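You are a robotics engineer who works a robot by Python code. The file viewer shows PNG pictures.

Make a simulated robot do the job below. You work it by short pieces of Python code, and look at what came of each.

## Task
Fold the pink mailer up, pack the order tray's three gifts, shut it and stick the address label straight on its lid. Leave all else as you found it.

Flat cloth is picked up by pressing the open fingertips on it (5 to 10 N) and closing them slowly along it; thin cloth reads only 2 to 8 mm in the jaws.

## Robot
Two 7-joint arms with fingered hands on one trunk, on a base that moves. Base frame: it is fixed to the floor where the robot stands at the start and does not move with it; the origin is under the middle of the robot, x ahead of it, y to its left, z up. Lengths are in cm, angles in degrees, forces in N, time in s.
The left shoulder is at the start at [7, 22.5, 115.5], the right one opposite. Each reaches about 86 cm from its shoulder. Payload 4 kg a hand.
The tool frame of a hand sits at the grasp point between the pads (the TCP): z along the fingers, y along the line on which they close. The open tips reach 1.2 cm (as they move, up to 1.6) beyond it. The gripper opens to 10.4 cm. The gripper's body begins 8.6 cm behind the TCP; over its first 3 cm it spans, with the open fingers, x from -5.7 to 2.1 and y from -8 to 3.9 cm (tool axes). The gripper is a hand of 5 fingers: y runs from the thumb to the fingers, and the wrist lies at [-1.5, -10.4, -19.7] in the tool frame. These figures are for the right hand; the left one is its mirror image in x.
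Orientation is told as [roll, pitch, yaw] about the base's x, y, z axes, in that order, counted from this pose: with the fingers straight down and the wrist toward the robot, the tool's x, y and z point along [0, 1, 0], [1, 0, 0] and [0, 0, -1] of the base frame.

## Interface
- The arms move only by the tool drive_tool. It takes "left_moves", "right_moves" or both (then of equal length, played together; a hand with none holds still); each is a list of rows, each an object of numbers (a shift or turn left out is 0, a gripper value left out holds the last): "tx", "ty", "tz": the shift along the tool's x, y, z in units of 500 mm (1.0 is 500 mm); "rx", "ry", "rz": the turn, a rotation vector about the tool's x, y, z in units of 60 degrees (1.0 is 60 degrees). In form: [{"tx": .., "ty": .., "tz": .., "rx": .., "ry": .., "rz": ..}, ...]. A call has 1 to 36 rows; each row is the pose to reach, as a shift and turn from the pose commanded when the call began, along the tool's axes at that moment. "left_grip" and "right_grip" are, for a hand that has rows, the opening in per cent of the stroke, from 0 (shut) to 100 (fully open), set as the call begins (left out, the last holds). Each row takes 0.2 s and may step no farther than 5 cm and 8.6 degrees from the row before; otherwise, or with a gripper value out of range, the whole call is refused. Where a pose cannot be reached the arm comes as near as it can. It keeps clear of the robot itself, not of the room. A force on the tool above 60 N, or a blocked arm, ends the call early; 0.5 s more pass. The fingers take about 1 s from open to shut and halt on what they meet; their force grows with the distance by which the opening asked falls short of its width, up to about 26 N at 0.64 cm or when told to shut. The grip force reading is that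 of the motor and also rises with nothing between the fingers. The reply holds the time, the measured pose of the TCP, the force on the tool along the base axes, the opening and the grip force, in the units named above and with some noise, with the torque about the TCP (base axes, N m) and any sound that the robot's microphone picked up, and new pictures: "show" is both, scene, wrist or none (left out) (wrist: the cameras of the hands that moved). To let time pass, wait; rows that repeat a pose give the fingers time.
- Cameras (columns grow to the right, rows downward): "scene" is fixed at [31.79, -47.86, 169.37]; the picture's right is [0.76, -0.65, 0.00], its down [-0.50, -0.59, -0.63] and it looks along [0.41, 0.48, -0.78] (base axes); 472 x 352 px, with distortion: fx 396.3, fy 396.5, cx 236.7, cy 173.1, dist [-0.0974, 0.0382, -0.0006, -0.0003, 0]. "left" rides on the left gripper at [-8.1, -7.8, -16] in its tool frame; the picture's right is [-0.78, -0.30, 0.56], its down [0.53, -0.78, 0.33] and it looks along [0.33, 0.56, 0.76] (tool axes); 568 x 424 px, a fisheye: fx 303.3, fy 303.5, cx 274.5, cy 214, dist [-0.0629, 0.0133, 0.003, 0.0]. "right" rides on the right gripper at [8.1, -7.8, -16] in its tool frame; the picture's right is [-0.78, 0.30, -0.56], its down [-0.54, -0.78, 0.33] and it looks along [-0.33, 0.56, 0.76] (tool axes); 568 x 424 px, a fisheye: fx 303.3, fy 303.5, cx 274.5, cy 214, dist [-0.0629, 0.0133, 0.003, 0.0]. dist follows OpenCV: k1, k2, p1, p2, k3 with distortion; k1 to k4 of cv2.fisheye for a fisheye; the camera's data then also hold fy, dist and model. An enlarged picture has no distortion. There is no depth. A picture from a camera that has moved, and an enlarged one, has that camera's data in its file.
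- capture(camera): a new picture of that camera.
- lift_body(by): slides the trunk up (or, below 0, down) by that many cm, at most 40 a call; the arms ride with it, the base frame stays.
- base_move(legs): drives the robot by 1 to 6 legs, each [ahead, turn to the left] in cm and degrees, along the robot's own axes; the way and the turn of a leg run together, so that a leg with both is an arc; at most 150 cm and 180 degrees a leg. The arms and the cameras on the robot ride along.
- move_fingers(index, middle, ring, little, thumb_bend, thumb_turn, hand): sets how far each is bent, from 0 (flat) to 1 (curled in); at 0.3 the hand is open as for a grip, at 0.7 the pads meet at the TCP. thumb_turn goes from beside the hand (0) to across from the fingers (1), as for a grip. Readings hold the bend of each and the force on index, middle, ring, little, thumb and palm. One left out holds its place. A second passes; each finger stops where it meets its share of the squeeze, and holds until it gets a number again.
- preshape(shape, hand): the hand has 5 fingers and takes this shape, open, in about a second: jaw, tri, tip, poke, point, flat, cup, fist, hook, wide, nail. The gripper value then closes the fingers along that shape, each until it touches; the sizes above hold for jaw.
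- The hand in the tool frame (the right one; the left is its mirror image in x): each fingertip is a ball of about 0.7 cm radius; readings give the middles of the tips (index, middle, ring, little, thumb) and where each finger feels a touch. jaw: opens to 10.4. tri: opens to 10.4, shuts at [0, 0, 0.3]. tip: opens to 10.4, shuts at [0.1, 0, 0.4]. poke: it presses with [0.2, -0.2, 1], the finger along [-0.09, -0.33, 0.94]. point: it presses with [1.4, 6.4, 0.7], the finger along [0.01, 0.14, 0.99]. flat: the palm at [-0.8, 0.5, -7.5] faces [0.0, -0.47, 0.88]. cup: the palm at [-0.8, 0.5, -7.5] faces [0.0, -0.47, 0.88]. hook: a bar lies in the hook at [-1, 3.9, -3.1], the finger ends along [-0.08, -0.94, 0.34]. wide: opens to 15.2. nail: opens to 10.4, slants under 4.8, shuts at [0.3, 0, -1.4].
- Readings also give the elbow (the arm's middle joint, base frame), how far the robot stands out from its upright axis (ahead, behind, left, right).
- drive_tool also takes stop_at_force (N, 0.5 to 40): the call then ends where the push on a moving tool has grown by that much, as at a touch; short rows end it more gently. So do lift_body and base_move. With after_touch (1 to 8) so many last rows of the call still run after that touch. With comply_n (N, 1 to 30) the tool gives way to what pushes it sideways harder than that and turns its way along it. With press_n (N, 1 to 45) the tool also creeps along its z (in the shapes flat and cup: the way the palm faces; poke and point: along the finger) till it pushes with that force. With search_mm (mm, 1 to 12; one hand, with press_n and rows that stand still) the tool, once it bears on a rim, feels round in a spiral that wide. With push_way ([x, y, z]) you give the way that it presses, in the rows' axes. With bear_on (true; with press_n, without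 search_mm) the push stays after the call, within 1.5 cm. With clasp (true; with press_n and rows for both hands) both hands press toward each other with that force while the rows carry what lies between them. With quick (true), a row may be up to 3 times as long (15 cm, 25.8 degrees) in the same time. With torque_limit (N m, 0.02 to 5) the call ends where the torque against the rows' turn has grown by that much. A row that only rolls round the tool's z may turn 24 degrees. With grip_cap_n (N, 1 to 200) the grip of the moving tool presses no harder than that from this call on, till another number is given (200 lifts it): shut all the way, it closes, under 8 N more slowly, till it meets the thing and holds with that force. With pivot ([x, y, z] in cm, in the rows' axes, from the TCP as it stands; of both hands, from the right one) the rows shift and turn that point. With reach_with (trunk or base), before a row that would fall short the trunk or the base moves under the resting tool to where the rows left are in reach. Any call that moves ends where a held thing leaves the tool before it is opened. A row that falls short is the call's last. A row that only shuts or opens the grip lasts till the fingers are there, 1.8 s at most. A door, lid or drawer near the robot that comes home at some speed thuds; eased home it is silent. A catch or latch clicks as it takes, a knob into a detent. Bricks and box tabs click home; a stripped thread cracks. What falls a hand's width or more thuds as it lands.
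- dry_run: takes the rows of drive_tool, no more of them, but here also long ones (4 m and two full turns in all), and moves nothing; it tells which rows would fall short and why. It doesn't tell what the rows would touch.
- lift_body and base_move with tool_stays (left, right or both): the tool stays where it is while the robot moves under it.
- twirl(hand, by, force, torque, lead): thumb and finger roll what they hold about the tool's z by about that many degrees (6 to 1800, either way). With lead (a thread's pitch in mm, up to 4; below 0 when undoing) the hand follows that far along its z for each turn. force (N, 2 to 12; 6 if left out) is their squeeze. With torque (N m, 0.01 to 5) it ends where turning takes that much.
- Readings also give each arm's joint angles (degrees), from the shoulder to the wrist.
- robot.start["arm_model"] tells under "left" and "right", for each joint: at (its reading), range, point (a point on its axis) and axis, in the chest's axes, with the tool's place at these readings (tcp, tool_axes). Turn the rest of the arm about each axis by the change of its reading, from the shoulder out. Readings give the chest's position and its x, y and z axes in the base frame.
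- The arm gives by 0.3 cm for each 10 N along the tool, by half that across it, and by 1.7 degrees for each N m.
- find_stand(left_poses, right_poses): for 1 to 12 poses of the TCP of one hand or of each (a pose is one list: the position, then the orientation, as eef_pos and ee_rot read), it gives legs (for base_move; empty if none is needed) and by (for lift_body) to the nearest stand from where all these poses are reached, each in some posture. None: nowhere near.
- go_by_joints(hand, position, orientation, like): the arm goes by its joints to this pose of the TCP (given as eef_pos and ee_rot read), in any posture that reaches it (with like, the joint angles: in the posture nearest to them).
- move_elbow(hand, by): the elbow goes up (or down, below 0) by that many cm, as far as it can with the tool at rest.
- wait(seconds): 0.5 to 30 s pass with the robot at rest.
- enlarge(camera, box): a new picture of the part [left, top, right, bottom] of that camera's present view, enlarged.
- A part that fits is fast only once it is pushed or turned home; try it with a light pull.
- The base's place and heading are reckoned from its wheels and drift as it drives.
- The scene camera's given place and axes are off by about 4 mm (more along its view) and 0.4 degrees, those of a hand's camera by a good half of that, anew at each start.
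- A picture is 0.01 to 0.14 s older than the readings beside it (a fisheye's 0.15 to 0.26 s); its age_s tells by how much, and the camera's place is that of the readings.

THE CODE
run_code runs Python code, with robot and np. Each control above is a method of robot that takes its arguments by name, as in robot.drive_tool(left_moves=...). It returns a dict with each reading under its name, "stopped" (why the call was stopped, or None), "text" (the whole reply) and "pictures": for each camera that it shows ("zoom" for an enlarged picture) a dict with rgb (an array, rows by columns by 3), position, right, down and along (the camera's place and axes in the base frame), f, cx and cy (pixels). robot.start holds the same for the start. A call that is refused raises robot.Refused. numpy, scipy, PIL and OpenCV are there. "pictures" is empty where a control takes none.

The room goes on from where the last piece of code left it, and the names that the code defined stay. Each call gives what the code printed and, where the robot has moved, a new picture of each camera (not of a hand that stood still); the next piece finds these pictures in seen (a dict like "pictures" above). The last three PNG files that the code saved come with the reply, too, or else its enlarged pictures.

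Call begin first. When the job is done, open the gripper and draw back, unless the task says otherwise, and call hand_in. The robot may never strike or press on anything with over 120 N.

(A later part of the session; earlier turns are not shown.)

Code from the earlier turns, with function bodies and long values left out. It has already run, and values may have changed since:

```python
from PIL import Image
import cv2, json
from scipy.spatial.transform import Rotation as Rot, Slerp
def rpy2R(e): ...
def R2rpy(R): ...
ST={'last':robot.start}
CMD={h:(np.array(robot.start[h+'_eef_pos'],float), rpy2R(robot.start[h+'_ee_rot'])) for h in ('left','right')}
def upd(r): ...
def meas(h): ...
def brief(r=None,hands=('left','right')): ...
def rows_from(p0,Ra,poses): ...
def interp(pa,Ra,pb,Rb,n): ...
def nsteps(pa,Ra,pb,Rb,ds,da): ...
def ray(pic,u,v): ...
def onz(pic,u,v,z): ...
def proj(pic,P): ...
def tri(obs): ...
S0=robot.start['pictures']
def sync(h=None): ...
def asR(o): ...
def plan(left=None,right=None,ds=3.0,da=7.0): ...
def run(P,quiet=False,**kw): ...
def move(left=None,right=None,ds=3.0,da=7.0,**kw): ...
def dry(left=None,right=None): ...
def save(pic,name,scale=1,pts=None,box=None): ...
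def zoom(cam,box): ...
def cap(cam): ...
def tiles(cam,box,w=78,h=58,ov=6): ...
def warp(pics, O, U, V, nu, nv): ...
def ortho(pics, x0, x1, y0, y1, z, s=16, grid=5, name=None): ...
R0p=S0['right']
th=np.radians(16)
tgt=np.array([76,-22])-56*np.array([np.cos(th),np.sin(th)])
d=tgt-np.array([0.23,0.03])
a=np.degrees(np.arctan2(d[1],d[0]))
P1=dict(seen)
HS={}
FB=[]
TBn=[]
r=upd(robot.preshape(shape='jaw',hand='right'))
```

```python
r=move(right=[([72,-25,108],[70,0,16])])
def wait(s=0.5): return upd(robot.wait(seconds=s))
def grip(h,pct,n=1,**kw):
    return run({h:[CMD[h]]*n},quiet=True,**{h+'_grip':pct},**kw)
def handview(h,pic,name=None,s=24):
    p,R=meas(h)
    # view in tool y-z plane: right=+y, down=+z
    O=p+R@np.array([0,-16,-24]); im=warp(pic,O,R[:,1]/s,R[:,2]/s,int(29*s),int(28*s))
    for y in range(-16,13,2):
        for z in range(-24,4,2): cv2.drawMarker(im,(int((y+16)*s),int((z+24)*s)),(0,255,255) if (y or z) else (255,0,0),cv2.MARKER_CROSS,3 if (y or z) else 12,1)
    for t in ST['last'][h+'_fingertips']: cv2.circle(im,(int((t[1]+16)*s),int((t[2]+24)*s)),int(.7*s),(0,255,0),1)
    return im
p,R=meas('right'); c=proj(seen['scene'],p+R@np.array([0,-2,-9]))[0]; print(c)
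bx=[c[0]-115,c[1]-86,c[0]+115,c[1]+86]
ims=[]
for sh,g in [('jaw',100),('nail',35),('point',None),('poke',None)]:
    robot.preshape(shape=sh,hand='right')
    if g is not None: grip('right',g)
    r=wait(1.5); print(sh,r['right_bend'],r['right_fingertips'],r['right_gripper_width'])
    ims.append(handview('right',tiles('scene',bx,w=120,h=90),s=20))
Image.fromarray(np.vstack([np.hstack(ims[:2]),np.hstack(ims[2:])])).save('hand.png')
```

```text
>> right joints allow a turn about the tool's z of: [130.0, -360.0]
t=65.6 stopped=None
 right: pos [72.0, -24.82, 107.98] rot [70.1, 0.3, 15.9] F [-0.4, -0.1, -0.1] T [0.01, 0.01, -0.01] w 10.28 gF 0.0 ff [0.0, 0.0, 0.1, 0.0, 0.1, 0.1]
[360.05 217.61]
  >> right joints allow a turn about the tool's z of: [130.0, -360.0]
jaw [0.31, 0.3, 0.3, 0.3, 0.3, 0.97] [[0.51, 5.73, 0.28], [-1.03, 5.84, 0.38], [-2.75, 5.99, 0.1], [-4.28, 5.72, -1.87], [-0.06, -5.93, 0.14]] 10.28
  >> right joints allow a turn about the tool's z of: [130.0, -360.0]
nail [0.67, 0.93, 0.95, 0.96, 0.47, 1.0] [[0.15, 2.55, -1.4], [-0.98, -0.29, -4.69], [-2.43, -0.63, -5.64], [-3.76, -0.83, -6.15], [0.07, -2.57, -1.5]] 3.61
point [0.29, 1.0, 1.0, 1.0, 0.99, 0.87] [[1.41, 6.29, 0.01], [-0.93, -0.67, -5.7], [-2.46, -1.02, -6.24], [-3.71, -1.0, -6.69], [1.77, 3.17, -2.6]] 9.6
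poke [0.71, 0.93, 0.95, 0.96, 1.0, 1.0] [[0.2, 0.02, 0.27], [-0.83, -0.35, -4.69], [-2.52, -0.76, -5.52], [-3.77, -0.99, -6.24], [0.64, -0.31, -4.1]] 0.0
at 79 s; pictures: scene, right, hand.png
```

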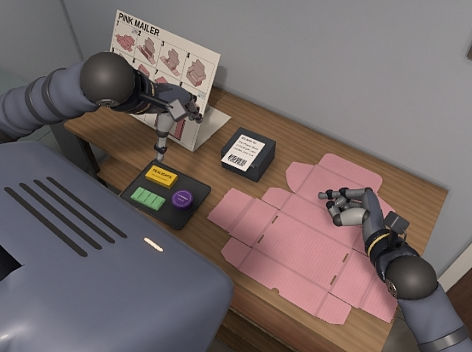

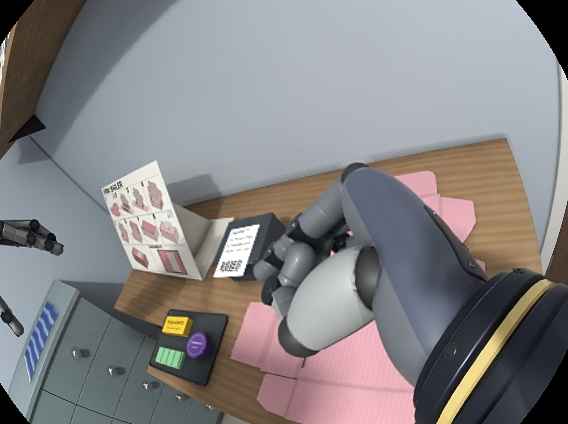

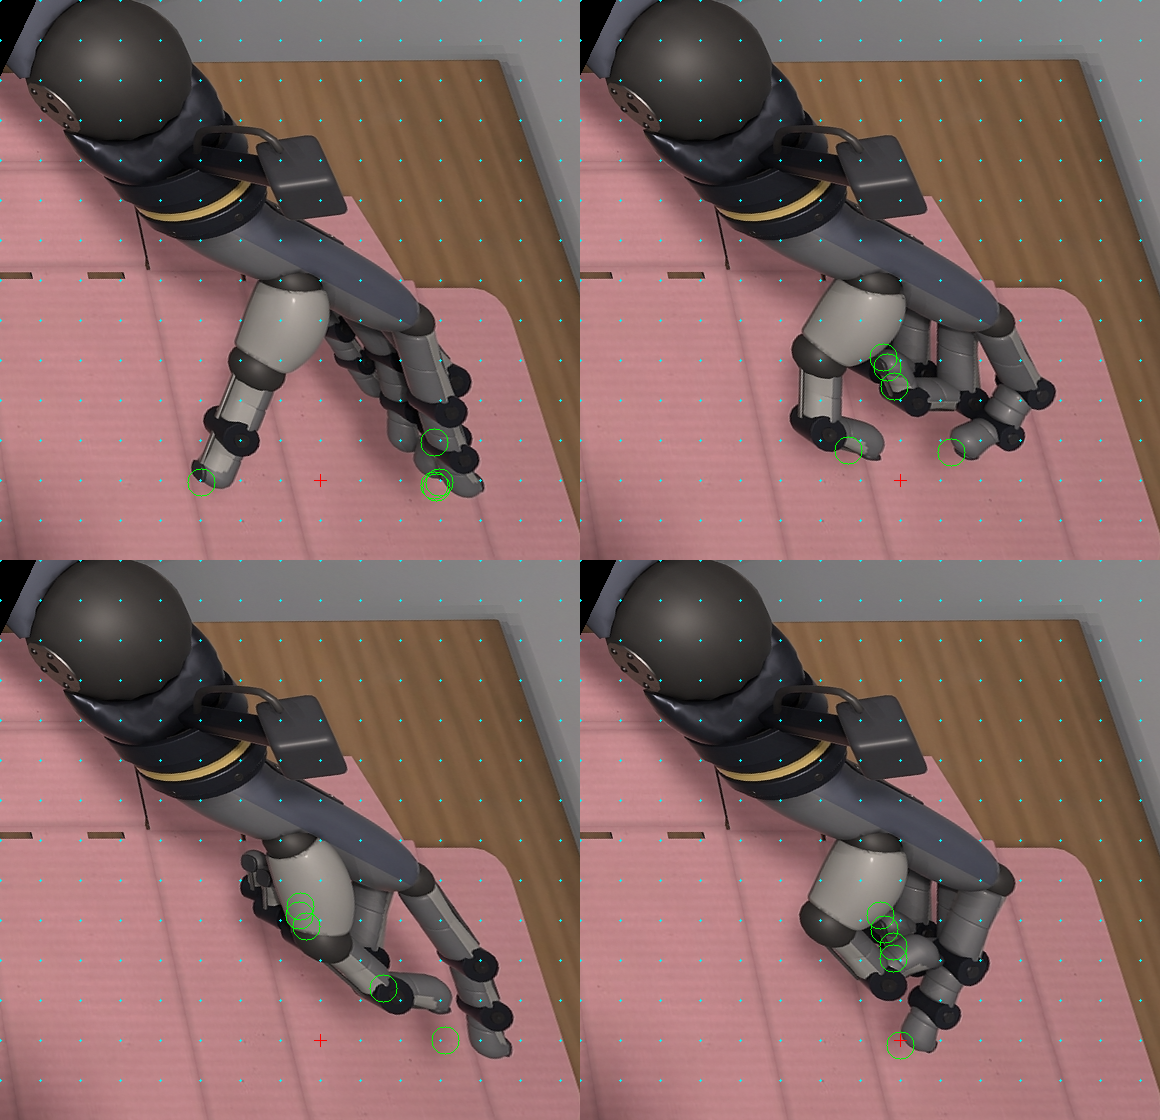

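```python
def tipw(h,i=0):
    p,R=meas(h); return p+R@np.array(ST['last'][h+'_fingertips'][i])
def touch(h,d,dist,f=2.0,step=0.15,**kw):
    p,R=CMD[h]; d=np.array(d,float); d/=np.linalg.norm(d)
    n=int(np.ceil(dist/step))
    return run({h:[(p+d*dist*k/n,R) for k in range(1,n+1)]},stop_at_force=f,**kw)
r=move(right=[([72,-25,95],[0,0,16])])
r=move(right=[([72,-25,82],[0,0,16])],quiet=True)
r=touch('right',[0,0,-1],3.5,f=2,step=0.1); print(tipw('right'))
r=wait(0.6); print(tipw('right'),r['right_force'],r['right_finger forces'],r['right_fingertips'][0]); print(r['text'])
```

```text
>> right joints allow a turn about the tool's z of: [100.0, -230.0]
t=81.1 stopped=None
 right: pos [72.03, -25.07, 95.38] rot [-0.2, 0.0, 15.8] F [-0.6, 0.4, 0.0] T [-0.01, -0.02, 0.0] w 0.0 gF 0.1 ff [0.0, 0.1, 0.1, 0.0, 0.1, 0.0]
  >> right joints allow a turn about the tool's z of: [120.0, -70.0]
  >> right joints allow a turn about the tool's z of: [120.0, -70.0] | stopped in row 11 (right hand): the force on the tool changed by as much as was asked; the commanded pose now lies on the row's line, as far along as the tool got
t=85.3 stopped=stopped in row 11 (right hand): the force on the tool changed by as much as was asked; the commanded pose now lies on the row's line, as far along as the tool got
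 right: pos [71.99, -24.94, 81.32] rot [0.0, -0.1, 15.8] F [-1.2, -0.1, 0.9] T [0.05, 0.01, -0.03] w 0.0 gF 0.1 ff [1.0, 0.0, 0.0, 0.0, 0.0, 0.0]
[ 71.96 -24.74  81.05]
[ 72.03 -24.72  80.98] [-0.2, -0.2, 0.8] [0.6, 0.0, 0.0, 0.0, 0.0, 0.0] [0.18, 0.06, 0.36]
time_s: 85.9
left_eef_pos: [56.4, -1.1, 116.17]
left_ee_rot: [0.1, 0.0, 19.3]
left_force: [0.6, 1.0, 0.4]
left_mean force: [-0.4, 0.0, -0.09]
left_torque: [-0.02, 0.02, 0.01]
left_gripper_width: 10.35
left_grasp_force: 0.0
left_shape: jaw
left_bend: [0.3, 0.3, 0.3, 0.3, 0.3, 0.97]
left_finger forces: [0.0, 0.0, 0.0, 0.0, 0.0, 0.0]
left_fingertips: [[-0.62, 5.8, 0.23], [1.06, 5.9, 0.4], [2.78, 6.0, 0.0], [4.3, 5.69, -1.96], [-0.1, -5.89, 0.25]]
left_joint angles: [72.4, 57.1, -45.8, 132.9, 66.7, -103.8, 61.9]
left_elbow: [29.53, 18.37, 121.1]
right_eef_pos: [72.02, -24.91, 81.34]
right_ee_rot: [0.0, -0.2, 15.8]
right_force: [-0.2, -0.2, 0.8]
right_mean force: [-0.56, -0.21, 1.23]
right_torque: [0.0, 0.0, -0.01]
right_gripper_width: 0.0
right_grasp_force: 0.0
right_shape: poke
right_bend: [0.71, 0.93, 0.95, 0.96, 1.0, 1.0]
right_finger forces: [0.6, 0.0, 0.0, 0.0, 0.0, 0.0]
right_fingertips: [[0.18, 0.06, 0.36], [-0.83, -0.35, -4.69], [-2.52, -0.76, -5.52], [-3.77, -0.99, -6.24], [0.64, -0.31, -4.1]]
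right_touch: [[0.48, 0.42, 1.12], -, -, -, -]
right_joint angles: [46.5, 25.5, -79.8, 98.2, 13.6, -76.9, 79.8]
right_elbow: [60.64, -60.08, 104.8]
trunk travel left (down, up): [-75.0, 19.0]
robot x, y, heading: [21.27, -36.98, 18.9]
stands out: [55.9, 27.0, 56.9, 41.6]
chest position: [21.31, -36.79, 125.51]
chest axes: [[0.9441, 0.3295, -0.0002], [-0.3295, 0.9441, -0.0001], [0.0001, 0.0002, 1.0]]
at 86 s; pictures: scene, right
```

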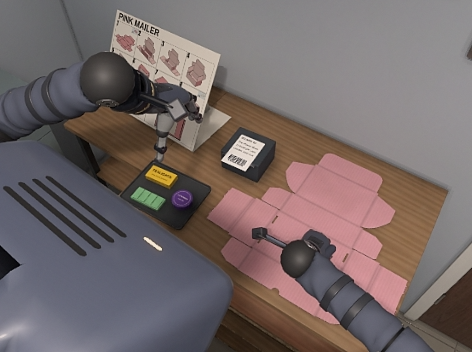

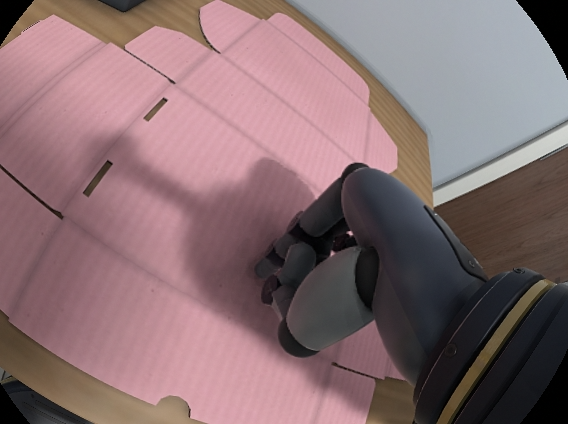

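```python
NOISE=("joints allow",)
def run(P,quiet=False,**kw):
    n=len(next(iter(P.values()))); r=None
    for s in range(0,n,36):
        a={h+'_moves':rows_from(*CMD[h],P[h][s:s+36]) for h in P}
        r=upd(robot.drive_tool(**a,**kw))
        for h in P: CMD[h]=P[h][s:s+36][-1]
        if r['stopped'] or 'press_n' in kw or 'comply_n' in kw:
            for h in P: sync(h)
        else:
            for h in P:
                e=np.linalg.norm(meas(h)[0]-CMD[h][0]); ea=np.degrees(Rot.from_matrix(meas(h)[1].T@CMD[h][1]).magnitude())
                if e>0.7 or ea>3: print(f'  !{h} off by {e:.2f} cm {ea:.1f} deg')
        ex=[l for l in r['text'].split('\n') if not any(l.startswith(k) for k in ('left_','right_','time_s','trunk travel','robot x','stands out','chest','at ')) and not any(k in l for k in NOISE)]
        if ex: print('  >>',' | '.join(x[:160] for x in ex))
        if r['stopped']: break
    if not quiet: brief(r,tuple(P.keys()))
    return r
def touchpt(h,i=0):
    r=ST['last']; p,R=meas(h); t=r.get(h+'_touch'); 
    return None if t is None or not isinstance(t[i],(list,tuple)) else p+R@np.array(t[i])
print(ST['last']['right_touch'])
P2=[seen['right']]
r=move(right=[([72,-25,84],[0,0,16]),([66.5,-45,84],[0,0,16]),([66.5,-45,81.8],[0,0,16])],quiet=True)
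wait(.5); P2.append(cap('right'))
ortho([P2[-1]],55,90,-55,-15,80.1,s=20,name='o1.png')
```

```text
[[0.48, 0.42, 1.12], None, None, None, None]
at 89 s; pictures: scene, right, o1.png
```

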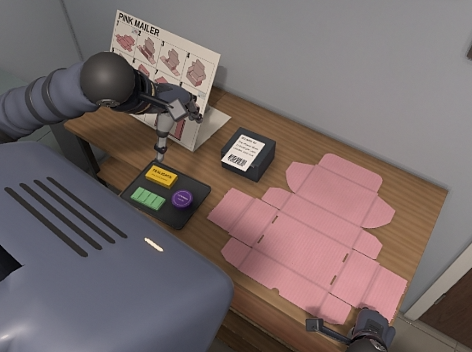

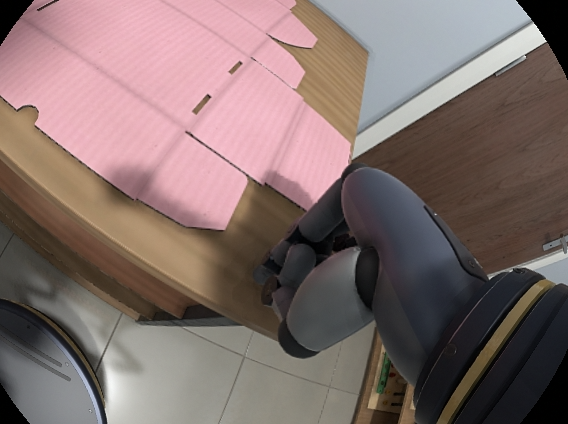

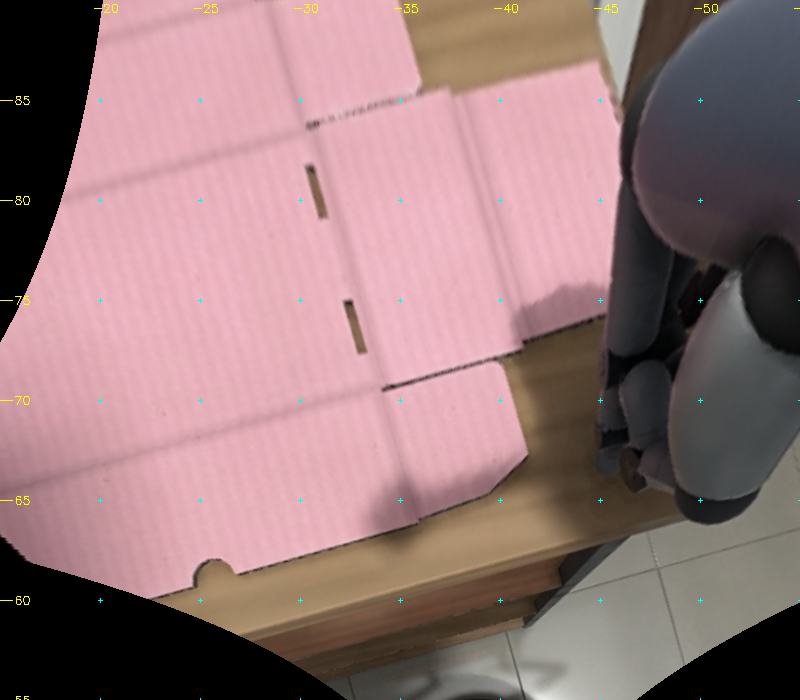

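```python
r=touch('right',[0,0,-1],1.6,f=2,step=0.05)
for i in range(3):
    r=wait(0.6); print(tipw('right'),touchpt('right'),r['right_mean force'],r['right_finger forces'])
p,R=CMD['right']
r=move(right=[(p+[0,0,10],R),([80,-38,95],[0,0,16])],left=[([68,-2,96],[0,0,16])],quiet=True)
wait(.5); P2.append(cap('right')); P2L=[cap('left')]
ortho([P2[-1]],55,110,-52,8,80.15,s=16,name='o1.png')
ortho([P2L[-1]],55,110,-52,8,80.15,s=16,name='o2.png')
```

```text
>> stopped in row 20 (right hand): the force on the tool changed by as much as was asked; the commanded pose now lies on the row's line, as far along as the tool g
t=93.1 stopped=stopped in row 20 (right hand): the force on the tool changed by as much as was asked; the commanded pose now lies on the row's line, as far along as the tool got
 right: pos [66.54, -44.94, 80.93] rot [0.2, -0.1, 16.3] F [-0.5, 0.9, 1.8] T [0.04, 0.02, 0.04] w 0.0 gF 0.0 ff [1.5, 0.0, 0.1, 0.1, 0.1, 0.1]
[ 66.48 -44.65  80.76] [ 66.62 -44.3   80.  ] [-0.92, -0.07, 3.21] [3.9, 0.0, 0.0, 0.0, 0.0, 0.1]
[ 66.57 -44.62  80.81] [ 66.74 -44.25  79.98] [-1.14, -0.12, 3.98] [5.1, 0.0, 0.0, 0.0, 0.0, 0.0]
[ 66.43 -44.6   80.64] [ 66.81 -44.23  79.87] [-0.12, 0.09, 2.97] [2.4, 0.0, 0.0, 0.0, 0.0, 0.0]
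at 99 s; pictures: scene, right, left, o1.png, o2.png
```

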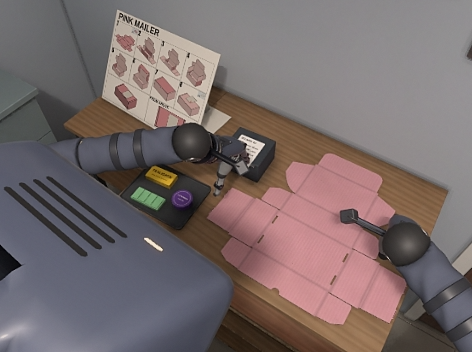

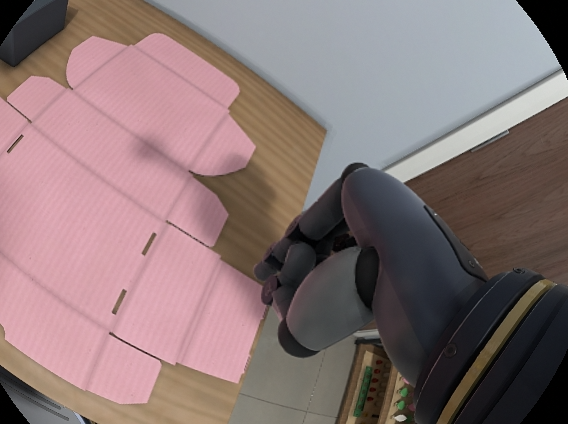

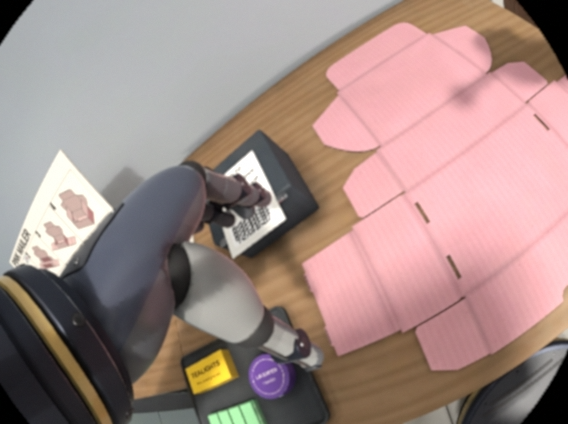

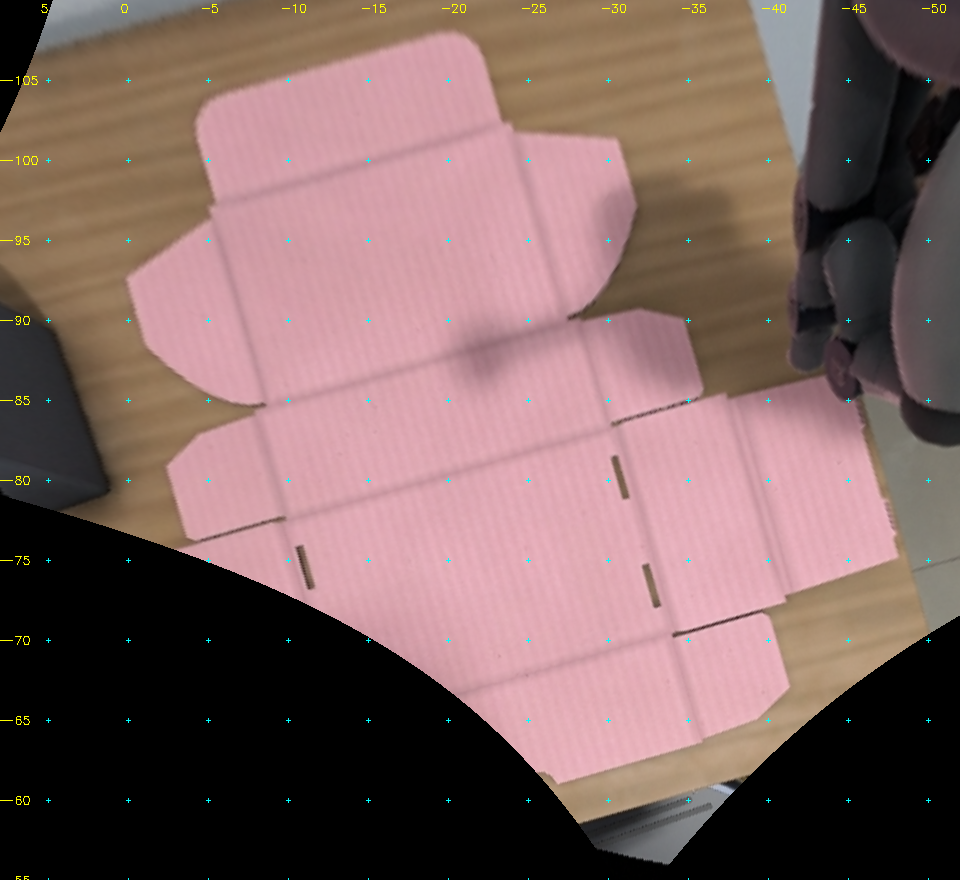

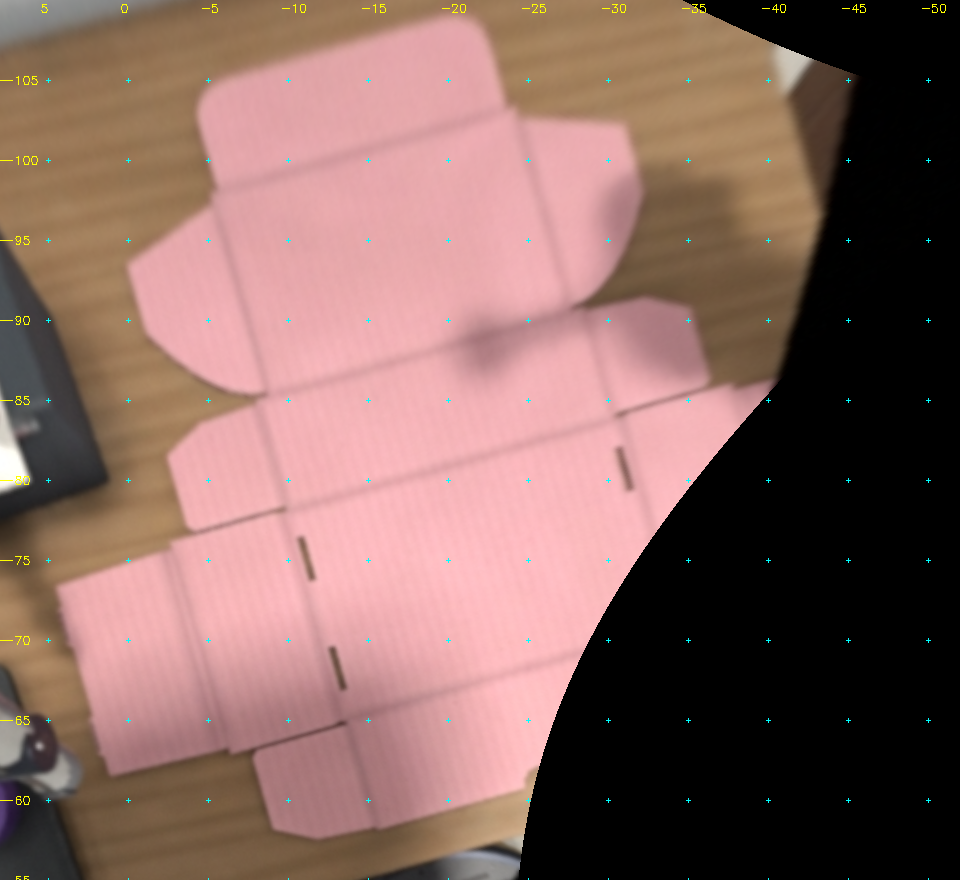

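```python
def grab(h):
    r=robot.capture(camera=h); pic=dict(r['pictures'][h]); pic['cam']=h; return pic
CAL=[dict(p,cam='right') for p in [P1['right']]+P2]+[dict(p,cam='left') for p in [P1['left']]+P2L]
move(left=[([58,5,105],[0,0,16])],quiet=True)
for p,e in [([72,-36,92],[0,0,-15]),([76,-24,92],[0,0,50]),([80,-22,95],[0,0,80]),([72,-30,95],[0,25,16]),([70,-35,95],[25,0,16])]:
    move(right=[(p,e)],quiet=True); wait(.6); CAL.append(grab('right'))
move(right=[([68,-48,105],[0,0,16])],quiet=True)
for p,e in [([66,-10,94],[0,0,45]),([72,-18,92],[0,0,-15]),([76,-20,95],[0,0,-50]),([70,-14,95],[0,25,16]),([66,-10,95],[-25,0,16]),([70,-16,86],[0,0,16])]:
    move(left=[(p,e)],quiet=True); wait(.6); CAL.append(grab('left'))
move(left=[([70,-16,100],[0,0,16]),([55,5,105],[0,0,16])],right=[([64,-55,105],[0,0,16])],quiet=True)
TB2=tiles('scene',[200,140,420,335])
print(len(CAL))
ortho(TB2,55,112,-52,8,80.2,s=16,name='o1.png')
```

```text
>> right hand out of reach, approached as far as the arm can: row 6 (row 6: joint 4 at its end (1 is at the shoulder); short by 0.7 cm and 1.0 degrees)
  !left off by 30.09 cm 0.4 deg
  !right off by 8.43 cm 1.4 deg
  >> right hand out of reach, approached as far as the arm can: row 1 (row 1: joint 4 at its end (1 is at the shoulder); short by 1.4 cm and 0.0 degrees)
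17
at 132 s; pictures: scene, right, left, o1.png
```

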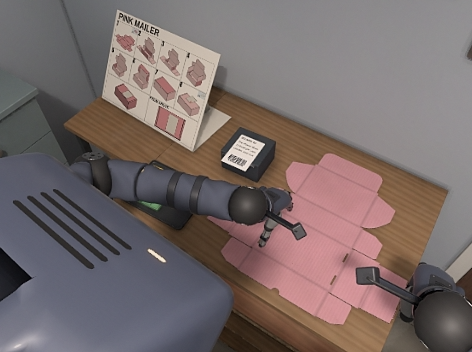

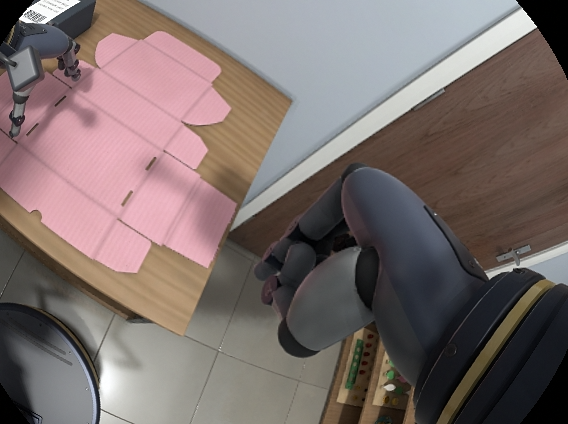

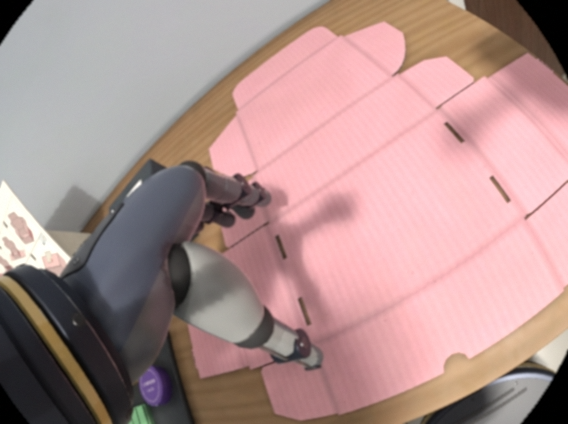

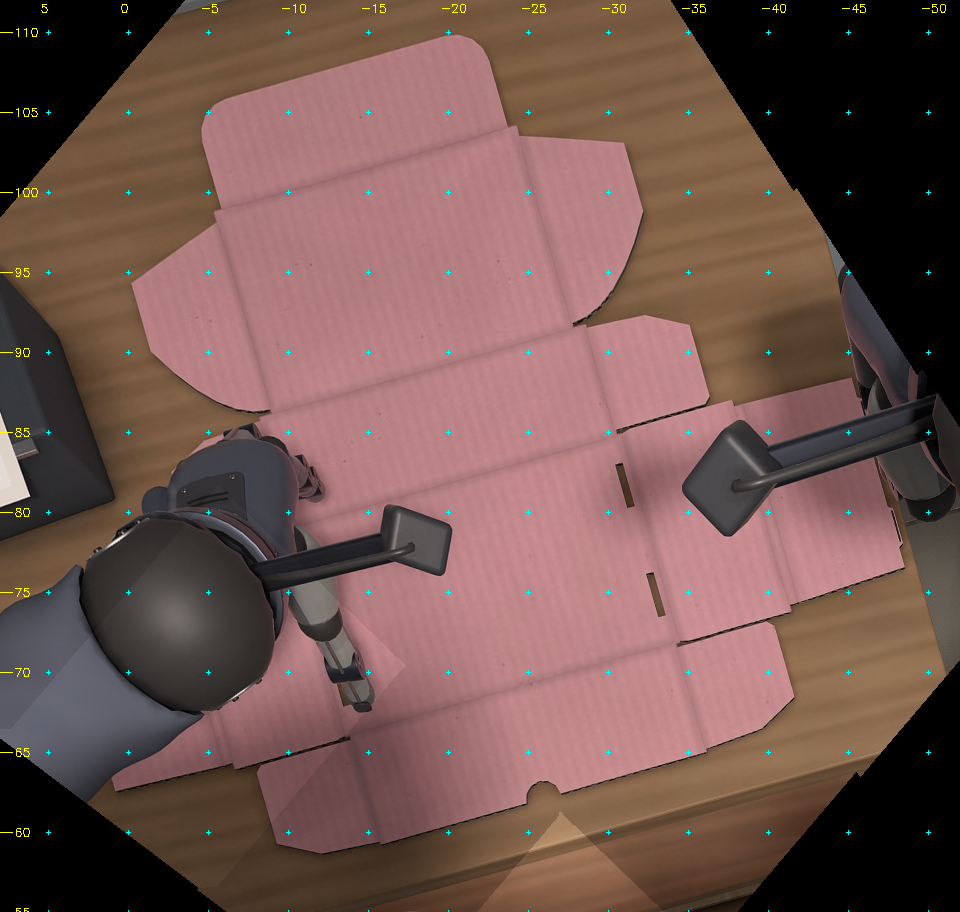

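```python
class Short(Exception): pass
def run(P,quiet=False,tol=True,**kw):
    n=len(next(iter(P.values()))); r=None
    for s in range(0,n,36):
        a={h+'_moves':rows_from(*CMD[h],P[h][s:s+36]) for h in P}
        r=upd(robot.drive_tool(**a,**kw))
        for h in P: CMD[h]=P[h][s:s+36][-1]
        ex=[l for l in r['text'].split('\n') if not any(l.startswith(k) for k in ('left_','right_','time_s','trunk travel','robot x','stands out','chest','at ')) and not any(k in l for k in NOISE)]
        if ex: print('  >>',' | '.join(x[:200] for x in ex))
        short=any('out of reach' in l or 'short by' in l for l in ex)
        bad=False
        if r['stopped'] or short or 'press_n' in kw or 'comply_n' in kw:
            for h in P: sync(h)
        else:
            for h in P:
                e=np.linalg.norm(meas(h)[0]-CMD[h][0]); ea=np.degrees(Rot.from_matrix(meas(h)[1].T@CMD[h][1]).magnitude())
                if e>0.7 or ea>3: print(f'  !{h} off by {e:.2f} cm {ea:.1f} deg')
                if e>1.5 or ea>6: sync(h); bad=True
        if short or bad or (r['stopped'] and 'stop_at_force' not in kw and 'torque_limit' not in kw):
            brief(r); raise Short(str(r['stopped']))
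        if r['stopped']: break
    if not quiet: brief(r,tuple(P.keys()))
    return r
wait(.5); sync(); brief()
move(left=[([70,-16,100],[0,0,16]),([58,3,103],[0,0,16])])
move(right=[([72,-55,103],[0,0,16])])
TB2=tiles('scene',[200,140,420,335])
TEMPL=ortho(TB2,55,112,-52,8,80.2,s=20,grid=0)
ortho(TB2,55,112,-52,8,80.2,s=20,name='o1.png')
```

```text
t=132.5 stopped=None
 left: pos [69.9, -15.76, 89.03] rot [0.1, -0.3, 16.3] F [-1.0, 0.2, -0.7] T [0.01, 0.0, -0.04] w 10.35 gF 0.0 ff [0.1, 0.0, 0.0, 0.1, 0.0, 0.0]
 right: pos [68.22, -47.77, 104.64] rot [1.3, 0.3, 15.7] F [1.3, 0.7, -0.9] T [-0.02, 0.02, 0.0] w 0.0 gF 0.1 ff [0.0, 0.0, 0.1, 0.0, 0.0, 0.0]
t=135.4 stopped=None
 left: pos [58.0, 2.78, 102.88] rot [-0.4, 0.2, 15.6] F [-0.1, -0.4, 0.4] T [-0.04, 0.01, 0.01] w 10.35 gF 0.1 ff [0.0, 0.1, 0.1, 0.0, 0.0, 0.1]
t=136.4 stopped=None
 right: pos [72.14, -55.1, 102.75] rot [-0.1, 0.3, 16.2] F [0.1, -1.1, -0.2] T [0.01, 0.01, -0.04] w 0.0 gF 0.0 ff [0.0, 0.0, 0.0, 0.0, 0.0, 0.0]
at 136 s; pictures: scene, right, left, o1.png
```

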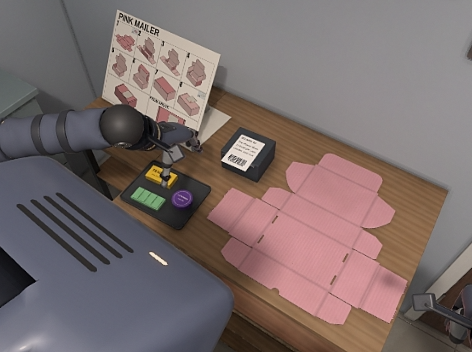

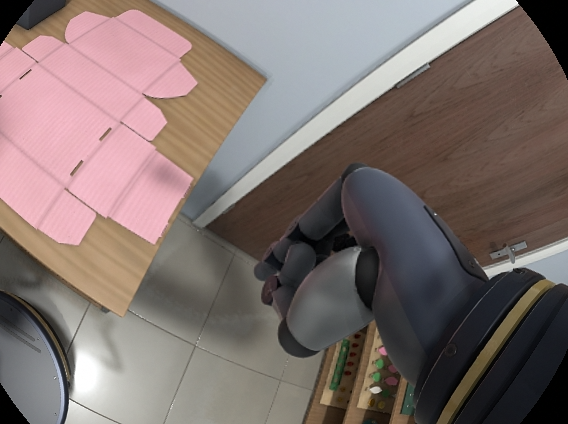

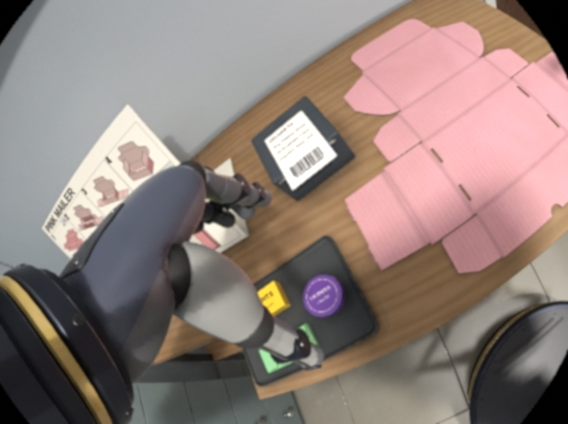

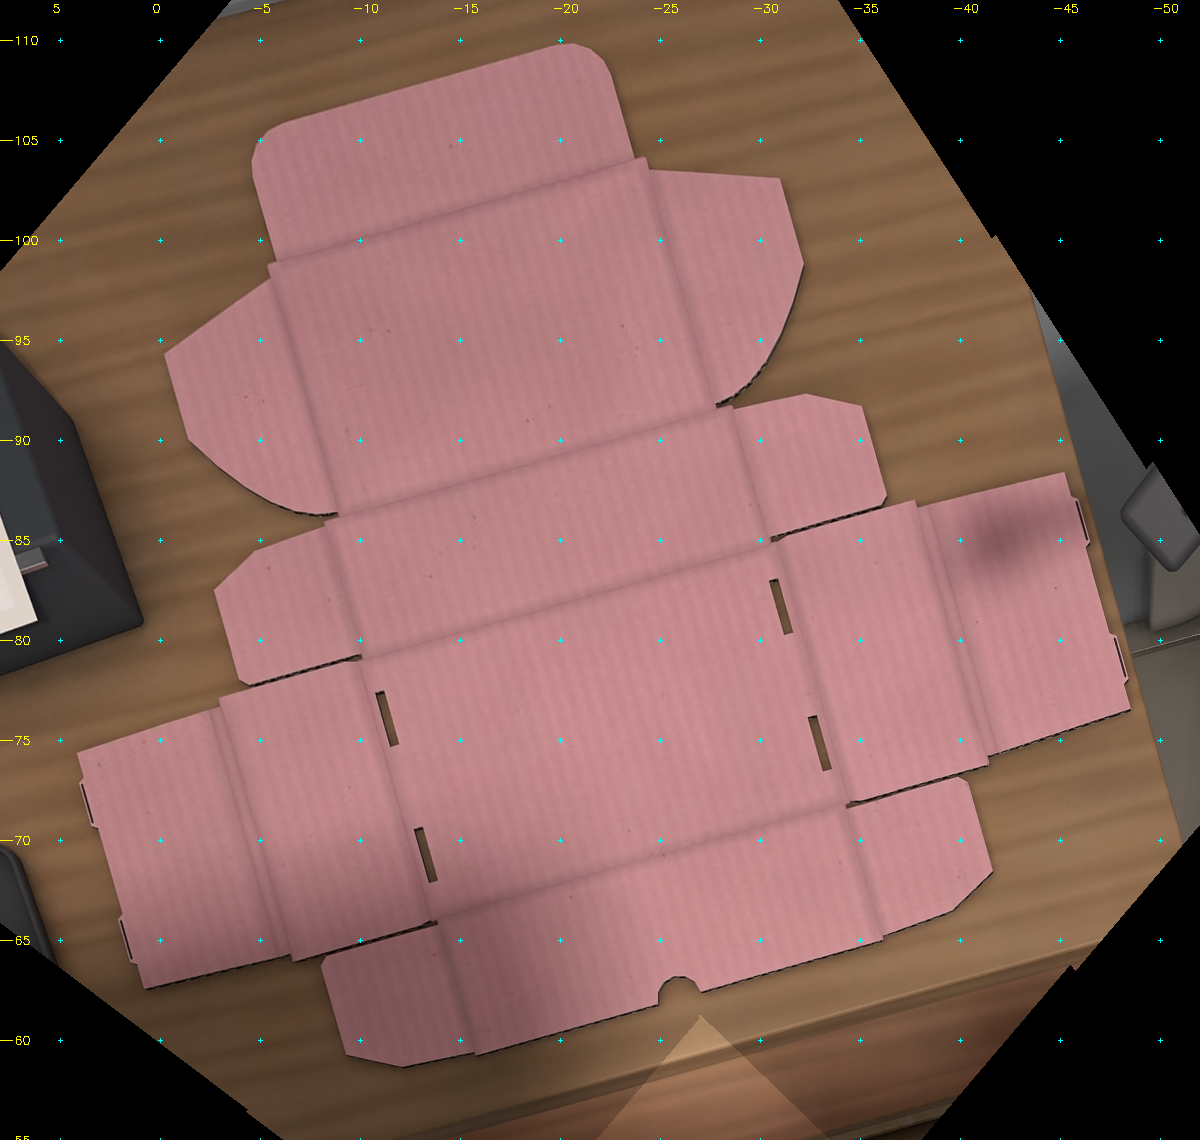

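```python
from scipy.optimize import least_squares
CAL+= [grab('left'),grab('right')]
FP=[(387,718),(426,855),(781,606),(819,743),(679,982),(165,354),(780,179),(803,263),(215,590),(861,406),(1064,473),(1130,709),(78,753),(145,989),(346,1054),(992,871),(269,264),(645,157),(915,500),(989,763),(220,698),(293,960),(338,514),(716,405),(262,135),(598,52),(886,496),(965,780),(323,962),(240,680)]
def chroma(im):
    f=im.astype(np.float32)+1; c=(f[...,2]-f[...,1])/f.sum(2); return cv2.GaussianBlur(c,(0,0),1.2)
Tc=chroma(TEMPL); OBS=[]
for ci,pic in enumerate(CAL):
    im=ortho([pic],55,112,-52,8,80.2,s=20,grid=0); Ic=chroma(im); valid=(im.sum(2)>60)
    for fi,(u,v) in enumerate(FP):
        h=36; sw=26; u0,v0=u+3,v+32
        if min(u0,v0)-h-sw<0 or u0+h+sw>=im.shape[1] or v0+h+sw>=im.shape[0]: continue
        win=Ic[v0-h-sw:v0+h+sw+1,u0-h-sw:u0+h+sw+1]
        if not valid[v0-h-10:v0+h+10,u0-h-10:u0+h+10].all(): continue
        m=cv2.matchTemplate(win,Tc[v-h:v+h+1,u-h:u+h+1],cv2.TM_CCOEFF_NORMED); _,mx,_,loc=cv2.minMaxLoc(m)
        if mx<0.85 or min(loc)==0 or max(loc)==2*sw: continue
        uu,vv=u0-sw+loc[0],v0-sw+loc[1]
        px=proj(pic,[112-vv/20,8-uu/20,80.2])[0]
        OBS.append((ci,fi,px))
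print(len(OBS),np.bincount([o[0] for o in OBS]))
def camR(pic): return np.stack([pic['right'],pic['down'],pic['along']],1)
def adj(pic,x):
    Rc=camR(pic); Rn=Rc@Rot.from_rotvec(np.radians(x[3:])).as_matrix()
    q=dict(pic); q['position']=np.array(pic['position'])+Rc@x[:3]; q['right'],q['down'],q['along']=Rn.T; return q
SCp=seen['scene']; spx=[proj(SCp,[112-v/20,8-u/20,80.2])[0] for u,v in FP]
def res(x):
    sc=adj(SCp,x[12:18]); P=np.array([onz(sc,*q,80.2) for q in spx]); out=[]
    pics=[adj(p,x[:6] if p['cam']=='right' else x[6:12]) for p in CAL]
    for ci,fi,px in OBS: out+=list(proj(pics[ci],P[fi])[0]-px)
    out+=list(x[0:3]/0.25)+list(x[3:6]/0.25)+list(x[6:9]/0.25)+list(x[9:12]/0.25)+list(x[12:15]/2)+list(x[15:18]/1.5)
    return np.array(out)
s=least_squares(res,np.zeros(18),loss='soft_l1',f_scale=1.0)
print(s.x.reshape(3,6)); e=s.fun[:2*len(OBS)].reshape(-1,2); print('rms',np.sqrt((e**2).mean()),np.median(np.abs(e)))
for ci in range(len(CAL)):
    k=[i for i,o in enumerate(OBS) if o[0]==ci]
    if k: print(ci,CAL[ci]['cam'],len(k),e[k].mean(0),e[k].std(0))
XC={'right':s.x[:6],'left':s.x[6:12],'scene':s.x[12:18]}
```

```text
354 [25 14 13 18 22 20 15 18 18 17 21 15 17 16 17 24 20 21 23]
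[[-0.07 -0.12  0.02 -0.01  0.41 -0.23]
 [ 0.19  0.06  0.18 -0.24  0.08 -0.08]
 [-0.2   0.25 -0.22 -0.15 -0.42  0.09]]
rms 0.7687589625258097 0.45237854026755997
0 right 25 [0.42 0.69] [0.3 0.3]
1 right 14 [-0.95  0.82] [0.63 0.52]
2 right 13 [0.31 0.03] [0.7  0.88]
3 right 18 [ 0.96 -0.33] [0.26 0.34]
4 left 22 [ 2.25 -0.56] [0.46 0.83]
5 left 20 [ 0.06 -0.07] [0.41 0.41]
6 right 15 [-0.09 -1.01] [0.31 0.22]
7 right 18 [-0.37 -0.15] [0.22 0.34]
8 right 18 [0.21 0.12] [0.34 0.26]
9 right 17 [-0.52  0.41] [0.36 0.46]
10 right 21 [ 0.53 -0.29] [0.29 0.2 ]
11 left 15 [-1.04  0.33] [0.38 0.33]
12 left 17 [-0.21 -0.12] [0.25 0.43]
13 left 16 [0.5  0.46] [0.44 0.55]
14 left 17 [ 0.19 -0.36] [0.46 0.4 ]
15 left 24 [-0.57  0.22] [0.31 0.23]
16 left 20 [0.43 0.3 ] [0.67 0.65]
17 left 21 [-0.66 -0.26] [0.41 0.54]
18 right 23 [-0.91 -0.21] [0.32 0.18]
at 136 s; pictures: none, as the robot has not moved
```

```python
sc=adj(SCp,XC['scene']); PF=np.array([onz(sc,*q,80.2) for q in spx])
O=PF[:4].mean(0); dv=(PF[0]+PF[1]-PF[2]-PF[3]); dv2=(PF[12]+PF[13]-PF[10]-PF[11])
print(O,np.degrees(np.arctan2(-dv[0],dv[1])),np.degrees(np.arctan2(-dv2[0],dv2[1])))
WTH=np.degrees(np.arctan2(-dv2[0],dv2[1])); WO=np.array([O[0],O[1],80.0]); WR=Rot.from_euler('z',WTH,degrees=True).as_matrix()
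def toW(p): return (np.array(p,float)-WO)@WR
def frW(p): return np.array(p,float)@WR.T+WO
print(np.c_[np.array(FP),toW(PF)])
# from here on everything is in the work frame
def meas(h):
    r=ST['last']; return toW(r[h+'_eef_pos']), WR.T@rpy2R(r[h+'_ee_rot'])
CMD={h:(toW(CMD[h][0]),WR.T@CMD[h][1]) for h in CMD}
def fix(pic,cam):
    q=adj(pic,XC[cam]); q['position']=toW(q['position'])
    for k in ('right','down','along'): q[k]=q[k]@WR
    q['cam']=cam; return q
def cap(cam): return fix(robot.capture(camera=cam)['pictures'][cam],cam)
def zoom(cam,box):
    z=robot.enlarge(camera=cam,box=[int(b) for b in box])['pictures']['zoom']
    b=robot.capture(camera=cam)['pictures'][cam] if cam!='scene' else SCp
    a=adj(b,XC[cam]); D=camR(a)@np.linalg.inv(camR(b))
    q=dict(z); q['position']=toW(np.array(z['position'])+a['position']-b['position'])
    for k in ('right','down','along'): q[k]=(D@np.array(z[k]))@WR
    q['cam']=cam; return q
def force(h,mean=False):
    r=ST['last']; return np.array(r[h+('_mean force' if mean and h+'_mean force' in r else '_force')])@WR
def brief(r=None,hands=('left','right')):
    r=r or ST['last']
    s=f"t={r['time_s']}"+(' STOPPED' if r['stopped'] else '')
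    for h in hands:
        p,R=meas(h)
        s+=f"\n {h}: pos {p} rpy {np.round(R2rpy(R),1)} F {np.round(force(h,True),1)} w {r[h+'_gripper_width']} ff {r[h+'_finger forces']} idx {tipw(h,0)} thumb {tipw(h,4)} q {r[h+'_joint angles']}"
    print(s)
brief(); print(toW(ST['last']['chest position']), np.array(ST['last']['chest axes'])@WR)
TB3=tiles('scene',[200,140,420,335])
ortho(TB3,-20,38,-30,30,0.2,s=20,name='o1.png')
```

```text
[ 74.3 -22.   80.2] 15.955846260511771 15.929265891883926
[[ 387.    718.      3.54   10.21    0.2 ]
 [ 426.    855.     -3.55   10.21    0.2 ]
 [ 781.    606.      3.54  -10.23    0.2 ]
 [ 819.    743.     -3.53  -10.19    0.2 ]
 [ 679.    982.    -13.07   -0.23    0.2 ]
 [ 165.    354.     23.94   15.92    0.2 ]
 [ 780.    179.     23.92  -15.95    0.2 ]
 [ 803.    263.     19.61  -15.91    0.2 ]
 [ 215.    590.     12.     16.73    0.2 ]
 [ 861.    406.     12.    -16.76    0.2 ]
 [1064.    473.      6.05  -25.59    0.2 ]
 [1130.    709.     -6.12  -25.57    0.2 ]
 [  78.    753.      6.07   25.55    0.2 ]
 [ 145.    989.     -6.14   25.55    0.2 ]
 [ 346.   1054.    -11.99   16.77    0.2 ]
 [ 992.    871.    -12.    -16.77    0.2 ]
 [ 269.    264.     26.82    9.7     0.2 ]
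 [ 645.    157.     26.8    -9.78    0.2 ]
 [ 915.    500.      6.78  -18.08    0.2 ]
 [ 989.    763.     -6.79  -18.08    0.2 ]
 [ 220.    698.      6.77   17.97    0.2 ]
 [ 293.    960.     -6.77   18.04    0.2 ]
 [ 338.    514.     13.95    9.79    0.2 ]
 [ 716.    405.     14.02   -9.83    0.2 ]
 [ 262.    135.     33.06    8.28    0.2 ]
 [ 598.     52.     32.44   -8.94    0.2 ]
 [ 886.    496.      7.36  -16.75    0.2 ]
 [ 965.    780.     -7.28  -16.7     0.2 ]
 [ 323.    962.     -7.27   16.62    0.2 ]
 [ 240.    680.      7.35   16.76    0.2 ]]
t=136.4
 left: pos [-8.94 28.27 22.84] rpy [-0.3  0.1 -0.1] F [ 0.2 -0.6 -0.2] w 10.35 ff [0.0, 0.0, 0.0, 0.0, 0.0, 0.0] idx [-3.14 27.63 22.6 ] thumb [-14.83  28.18  22.6 ] q [65.5, 69.3, -65.1, 129.9, 54.4, -75.4, 57.2]
 right: pos [-11.17 -31.24  22.75] rpy [-0.1  0.3  0.3] F [-0.2 -1.1 -0.2] w 0.0 ff [0.0, 0.0, 0.0, 0.0, 0.0, 0.0] idx [-11.16 -30.99  22.45] thumb [-11.43 -30.7   26.86] q [75.4, 91.3, -78.6, 136.5, 58.1, -64.4, 55.7]
[-55.07   0.42  43.97] [[ 1.    0.06  0.  ]
 [-0.06  1.    0.  ]
 [-0.   -0.    1.  ]]
at 136 s; pictures: o1.png
```

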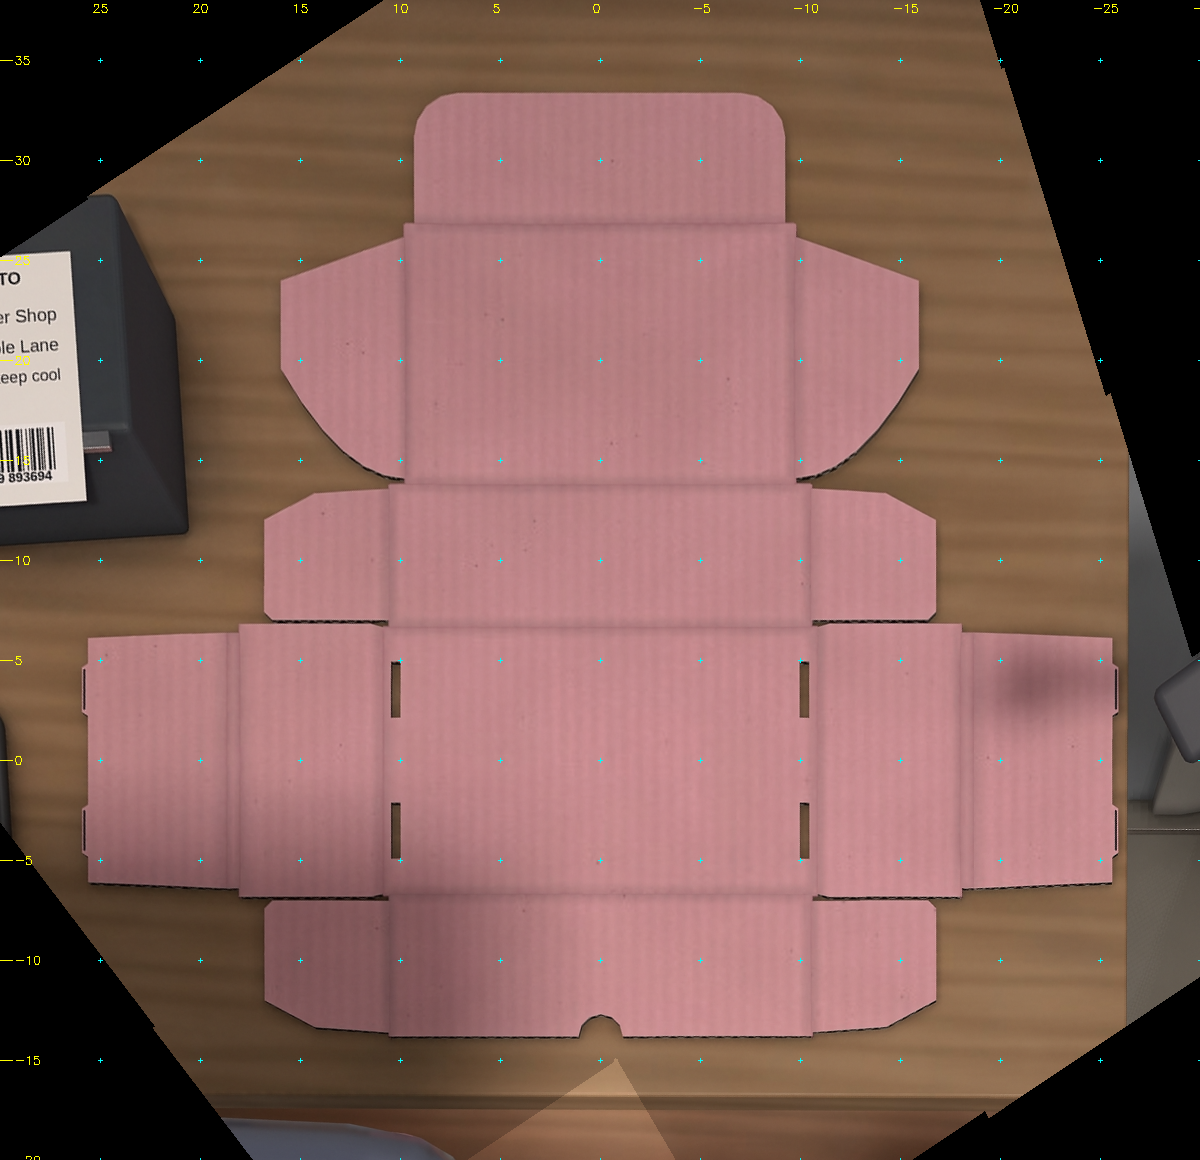

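```python
def shape(h,s,g=None,t=1.0):
    upd(robot.preshape(shape=s,hand=h))
    if g is not None: grip(h,g)
    return wait(t)
def fingers(h,t=0.8,**kw):
    upd(robot.move_fingers(hand=h,**kw)); return wait(t)
def hold(h,f=6,n=8,**kw):
    return run({h:[CMD[h]]*n},press_n=f,bear_on=True,**kw)
shape('right','nail',40); print(ST['last']['right_fingertips'],ST['last']['right_bend'])
fingers('right',index=0.1); print(ST['last']['right_fingertips'],ST['last']['right_bend'])
dry(left=[([3,10,15],[0,0,-80]),([3,10,1.4],[0,0,-80])],right=[([-13,-3,10],[0,0,0]),([-13,-3,-0.5],[0,0,0])])
```

```text
[[0.1, 2.84, -1.43], [-0.83, -0.35, -4.69], [-2.52, -0.76, -5.52], [-3.62, -0.91, -6.21], [0.11, -2.87, -1.52]] [0.63, 0.93, 0.95, 0.96, 0.41, 1.0]
[[0.78, 6.29, -0.7], [-0.83, -0.35, -4.69], [-2.52, -0.76, -5.52], [-3.62, -0.91, -6.21], [0.11, -2.87, -1.52]] [0.31, 0.93, 0.95, 0.96, 0.41, 1.0]
every row is in reach
left fingertips at the last pose, as now bent (base frame): [[76.5, -17.4, 80.9], [78.0, -16.8, 80.8], [79.6, -16.1, 81.2], [80.8, -15.2, 83.1], [71.9, -6.6, 81.0]]
right fingertips at the last pose, as now bent (base frame): [[68.2, -26.0, 79.9], [62.3, -29.4, 84.0], [62.4, -31.1, 84.8], [62.5, -32.2, 85.5], [59.6, -29.2, 80.8]]
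at 142 s; pictures: scene, right
```

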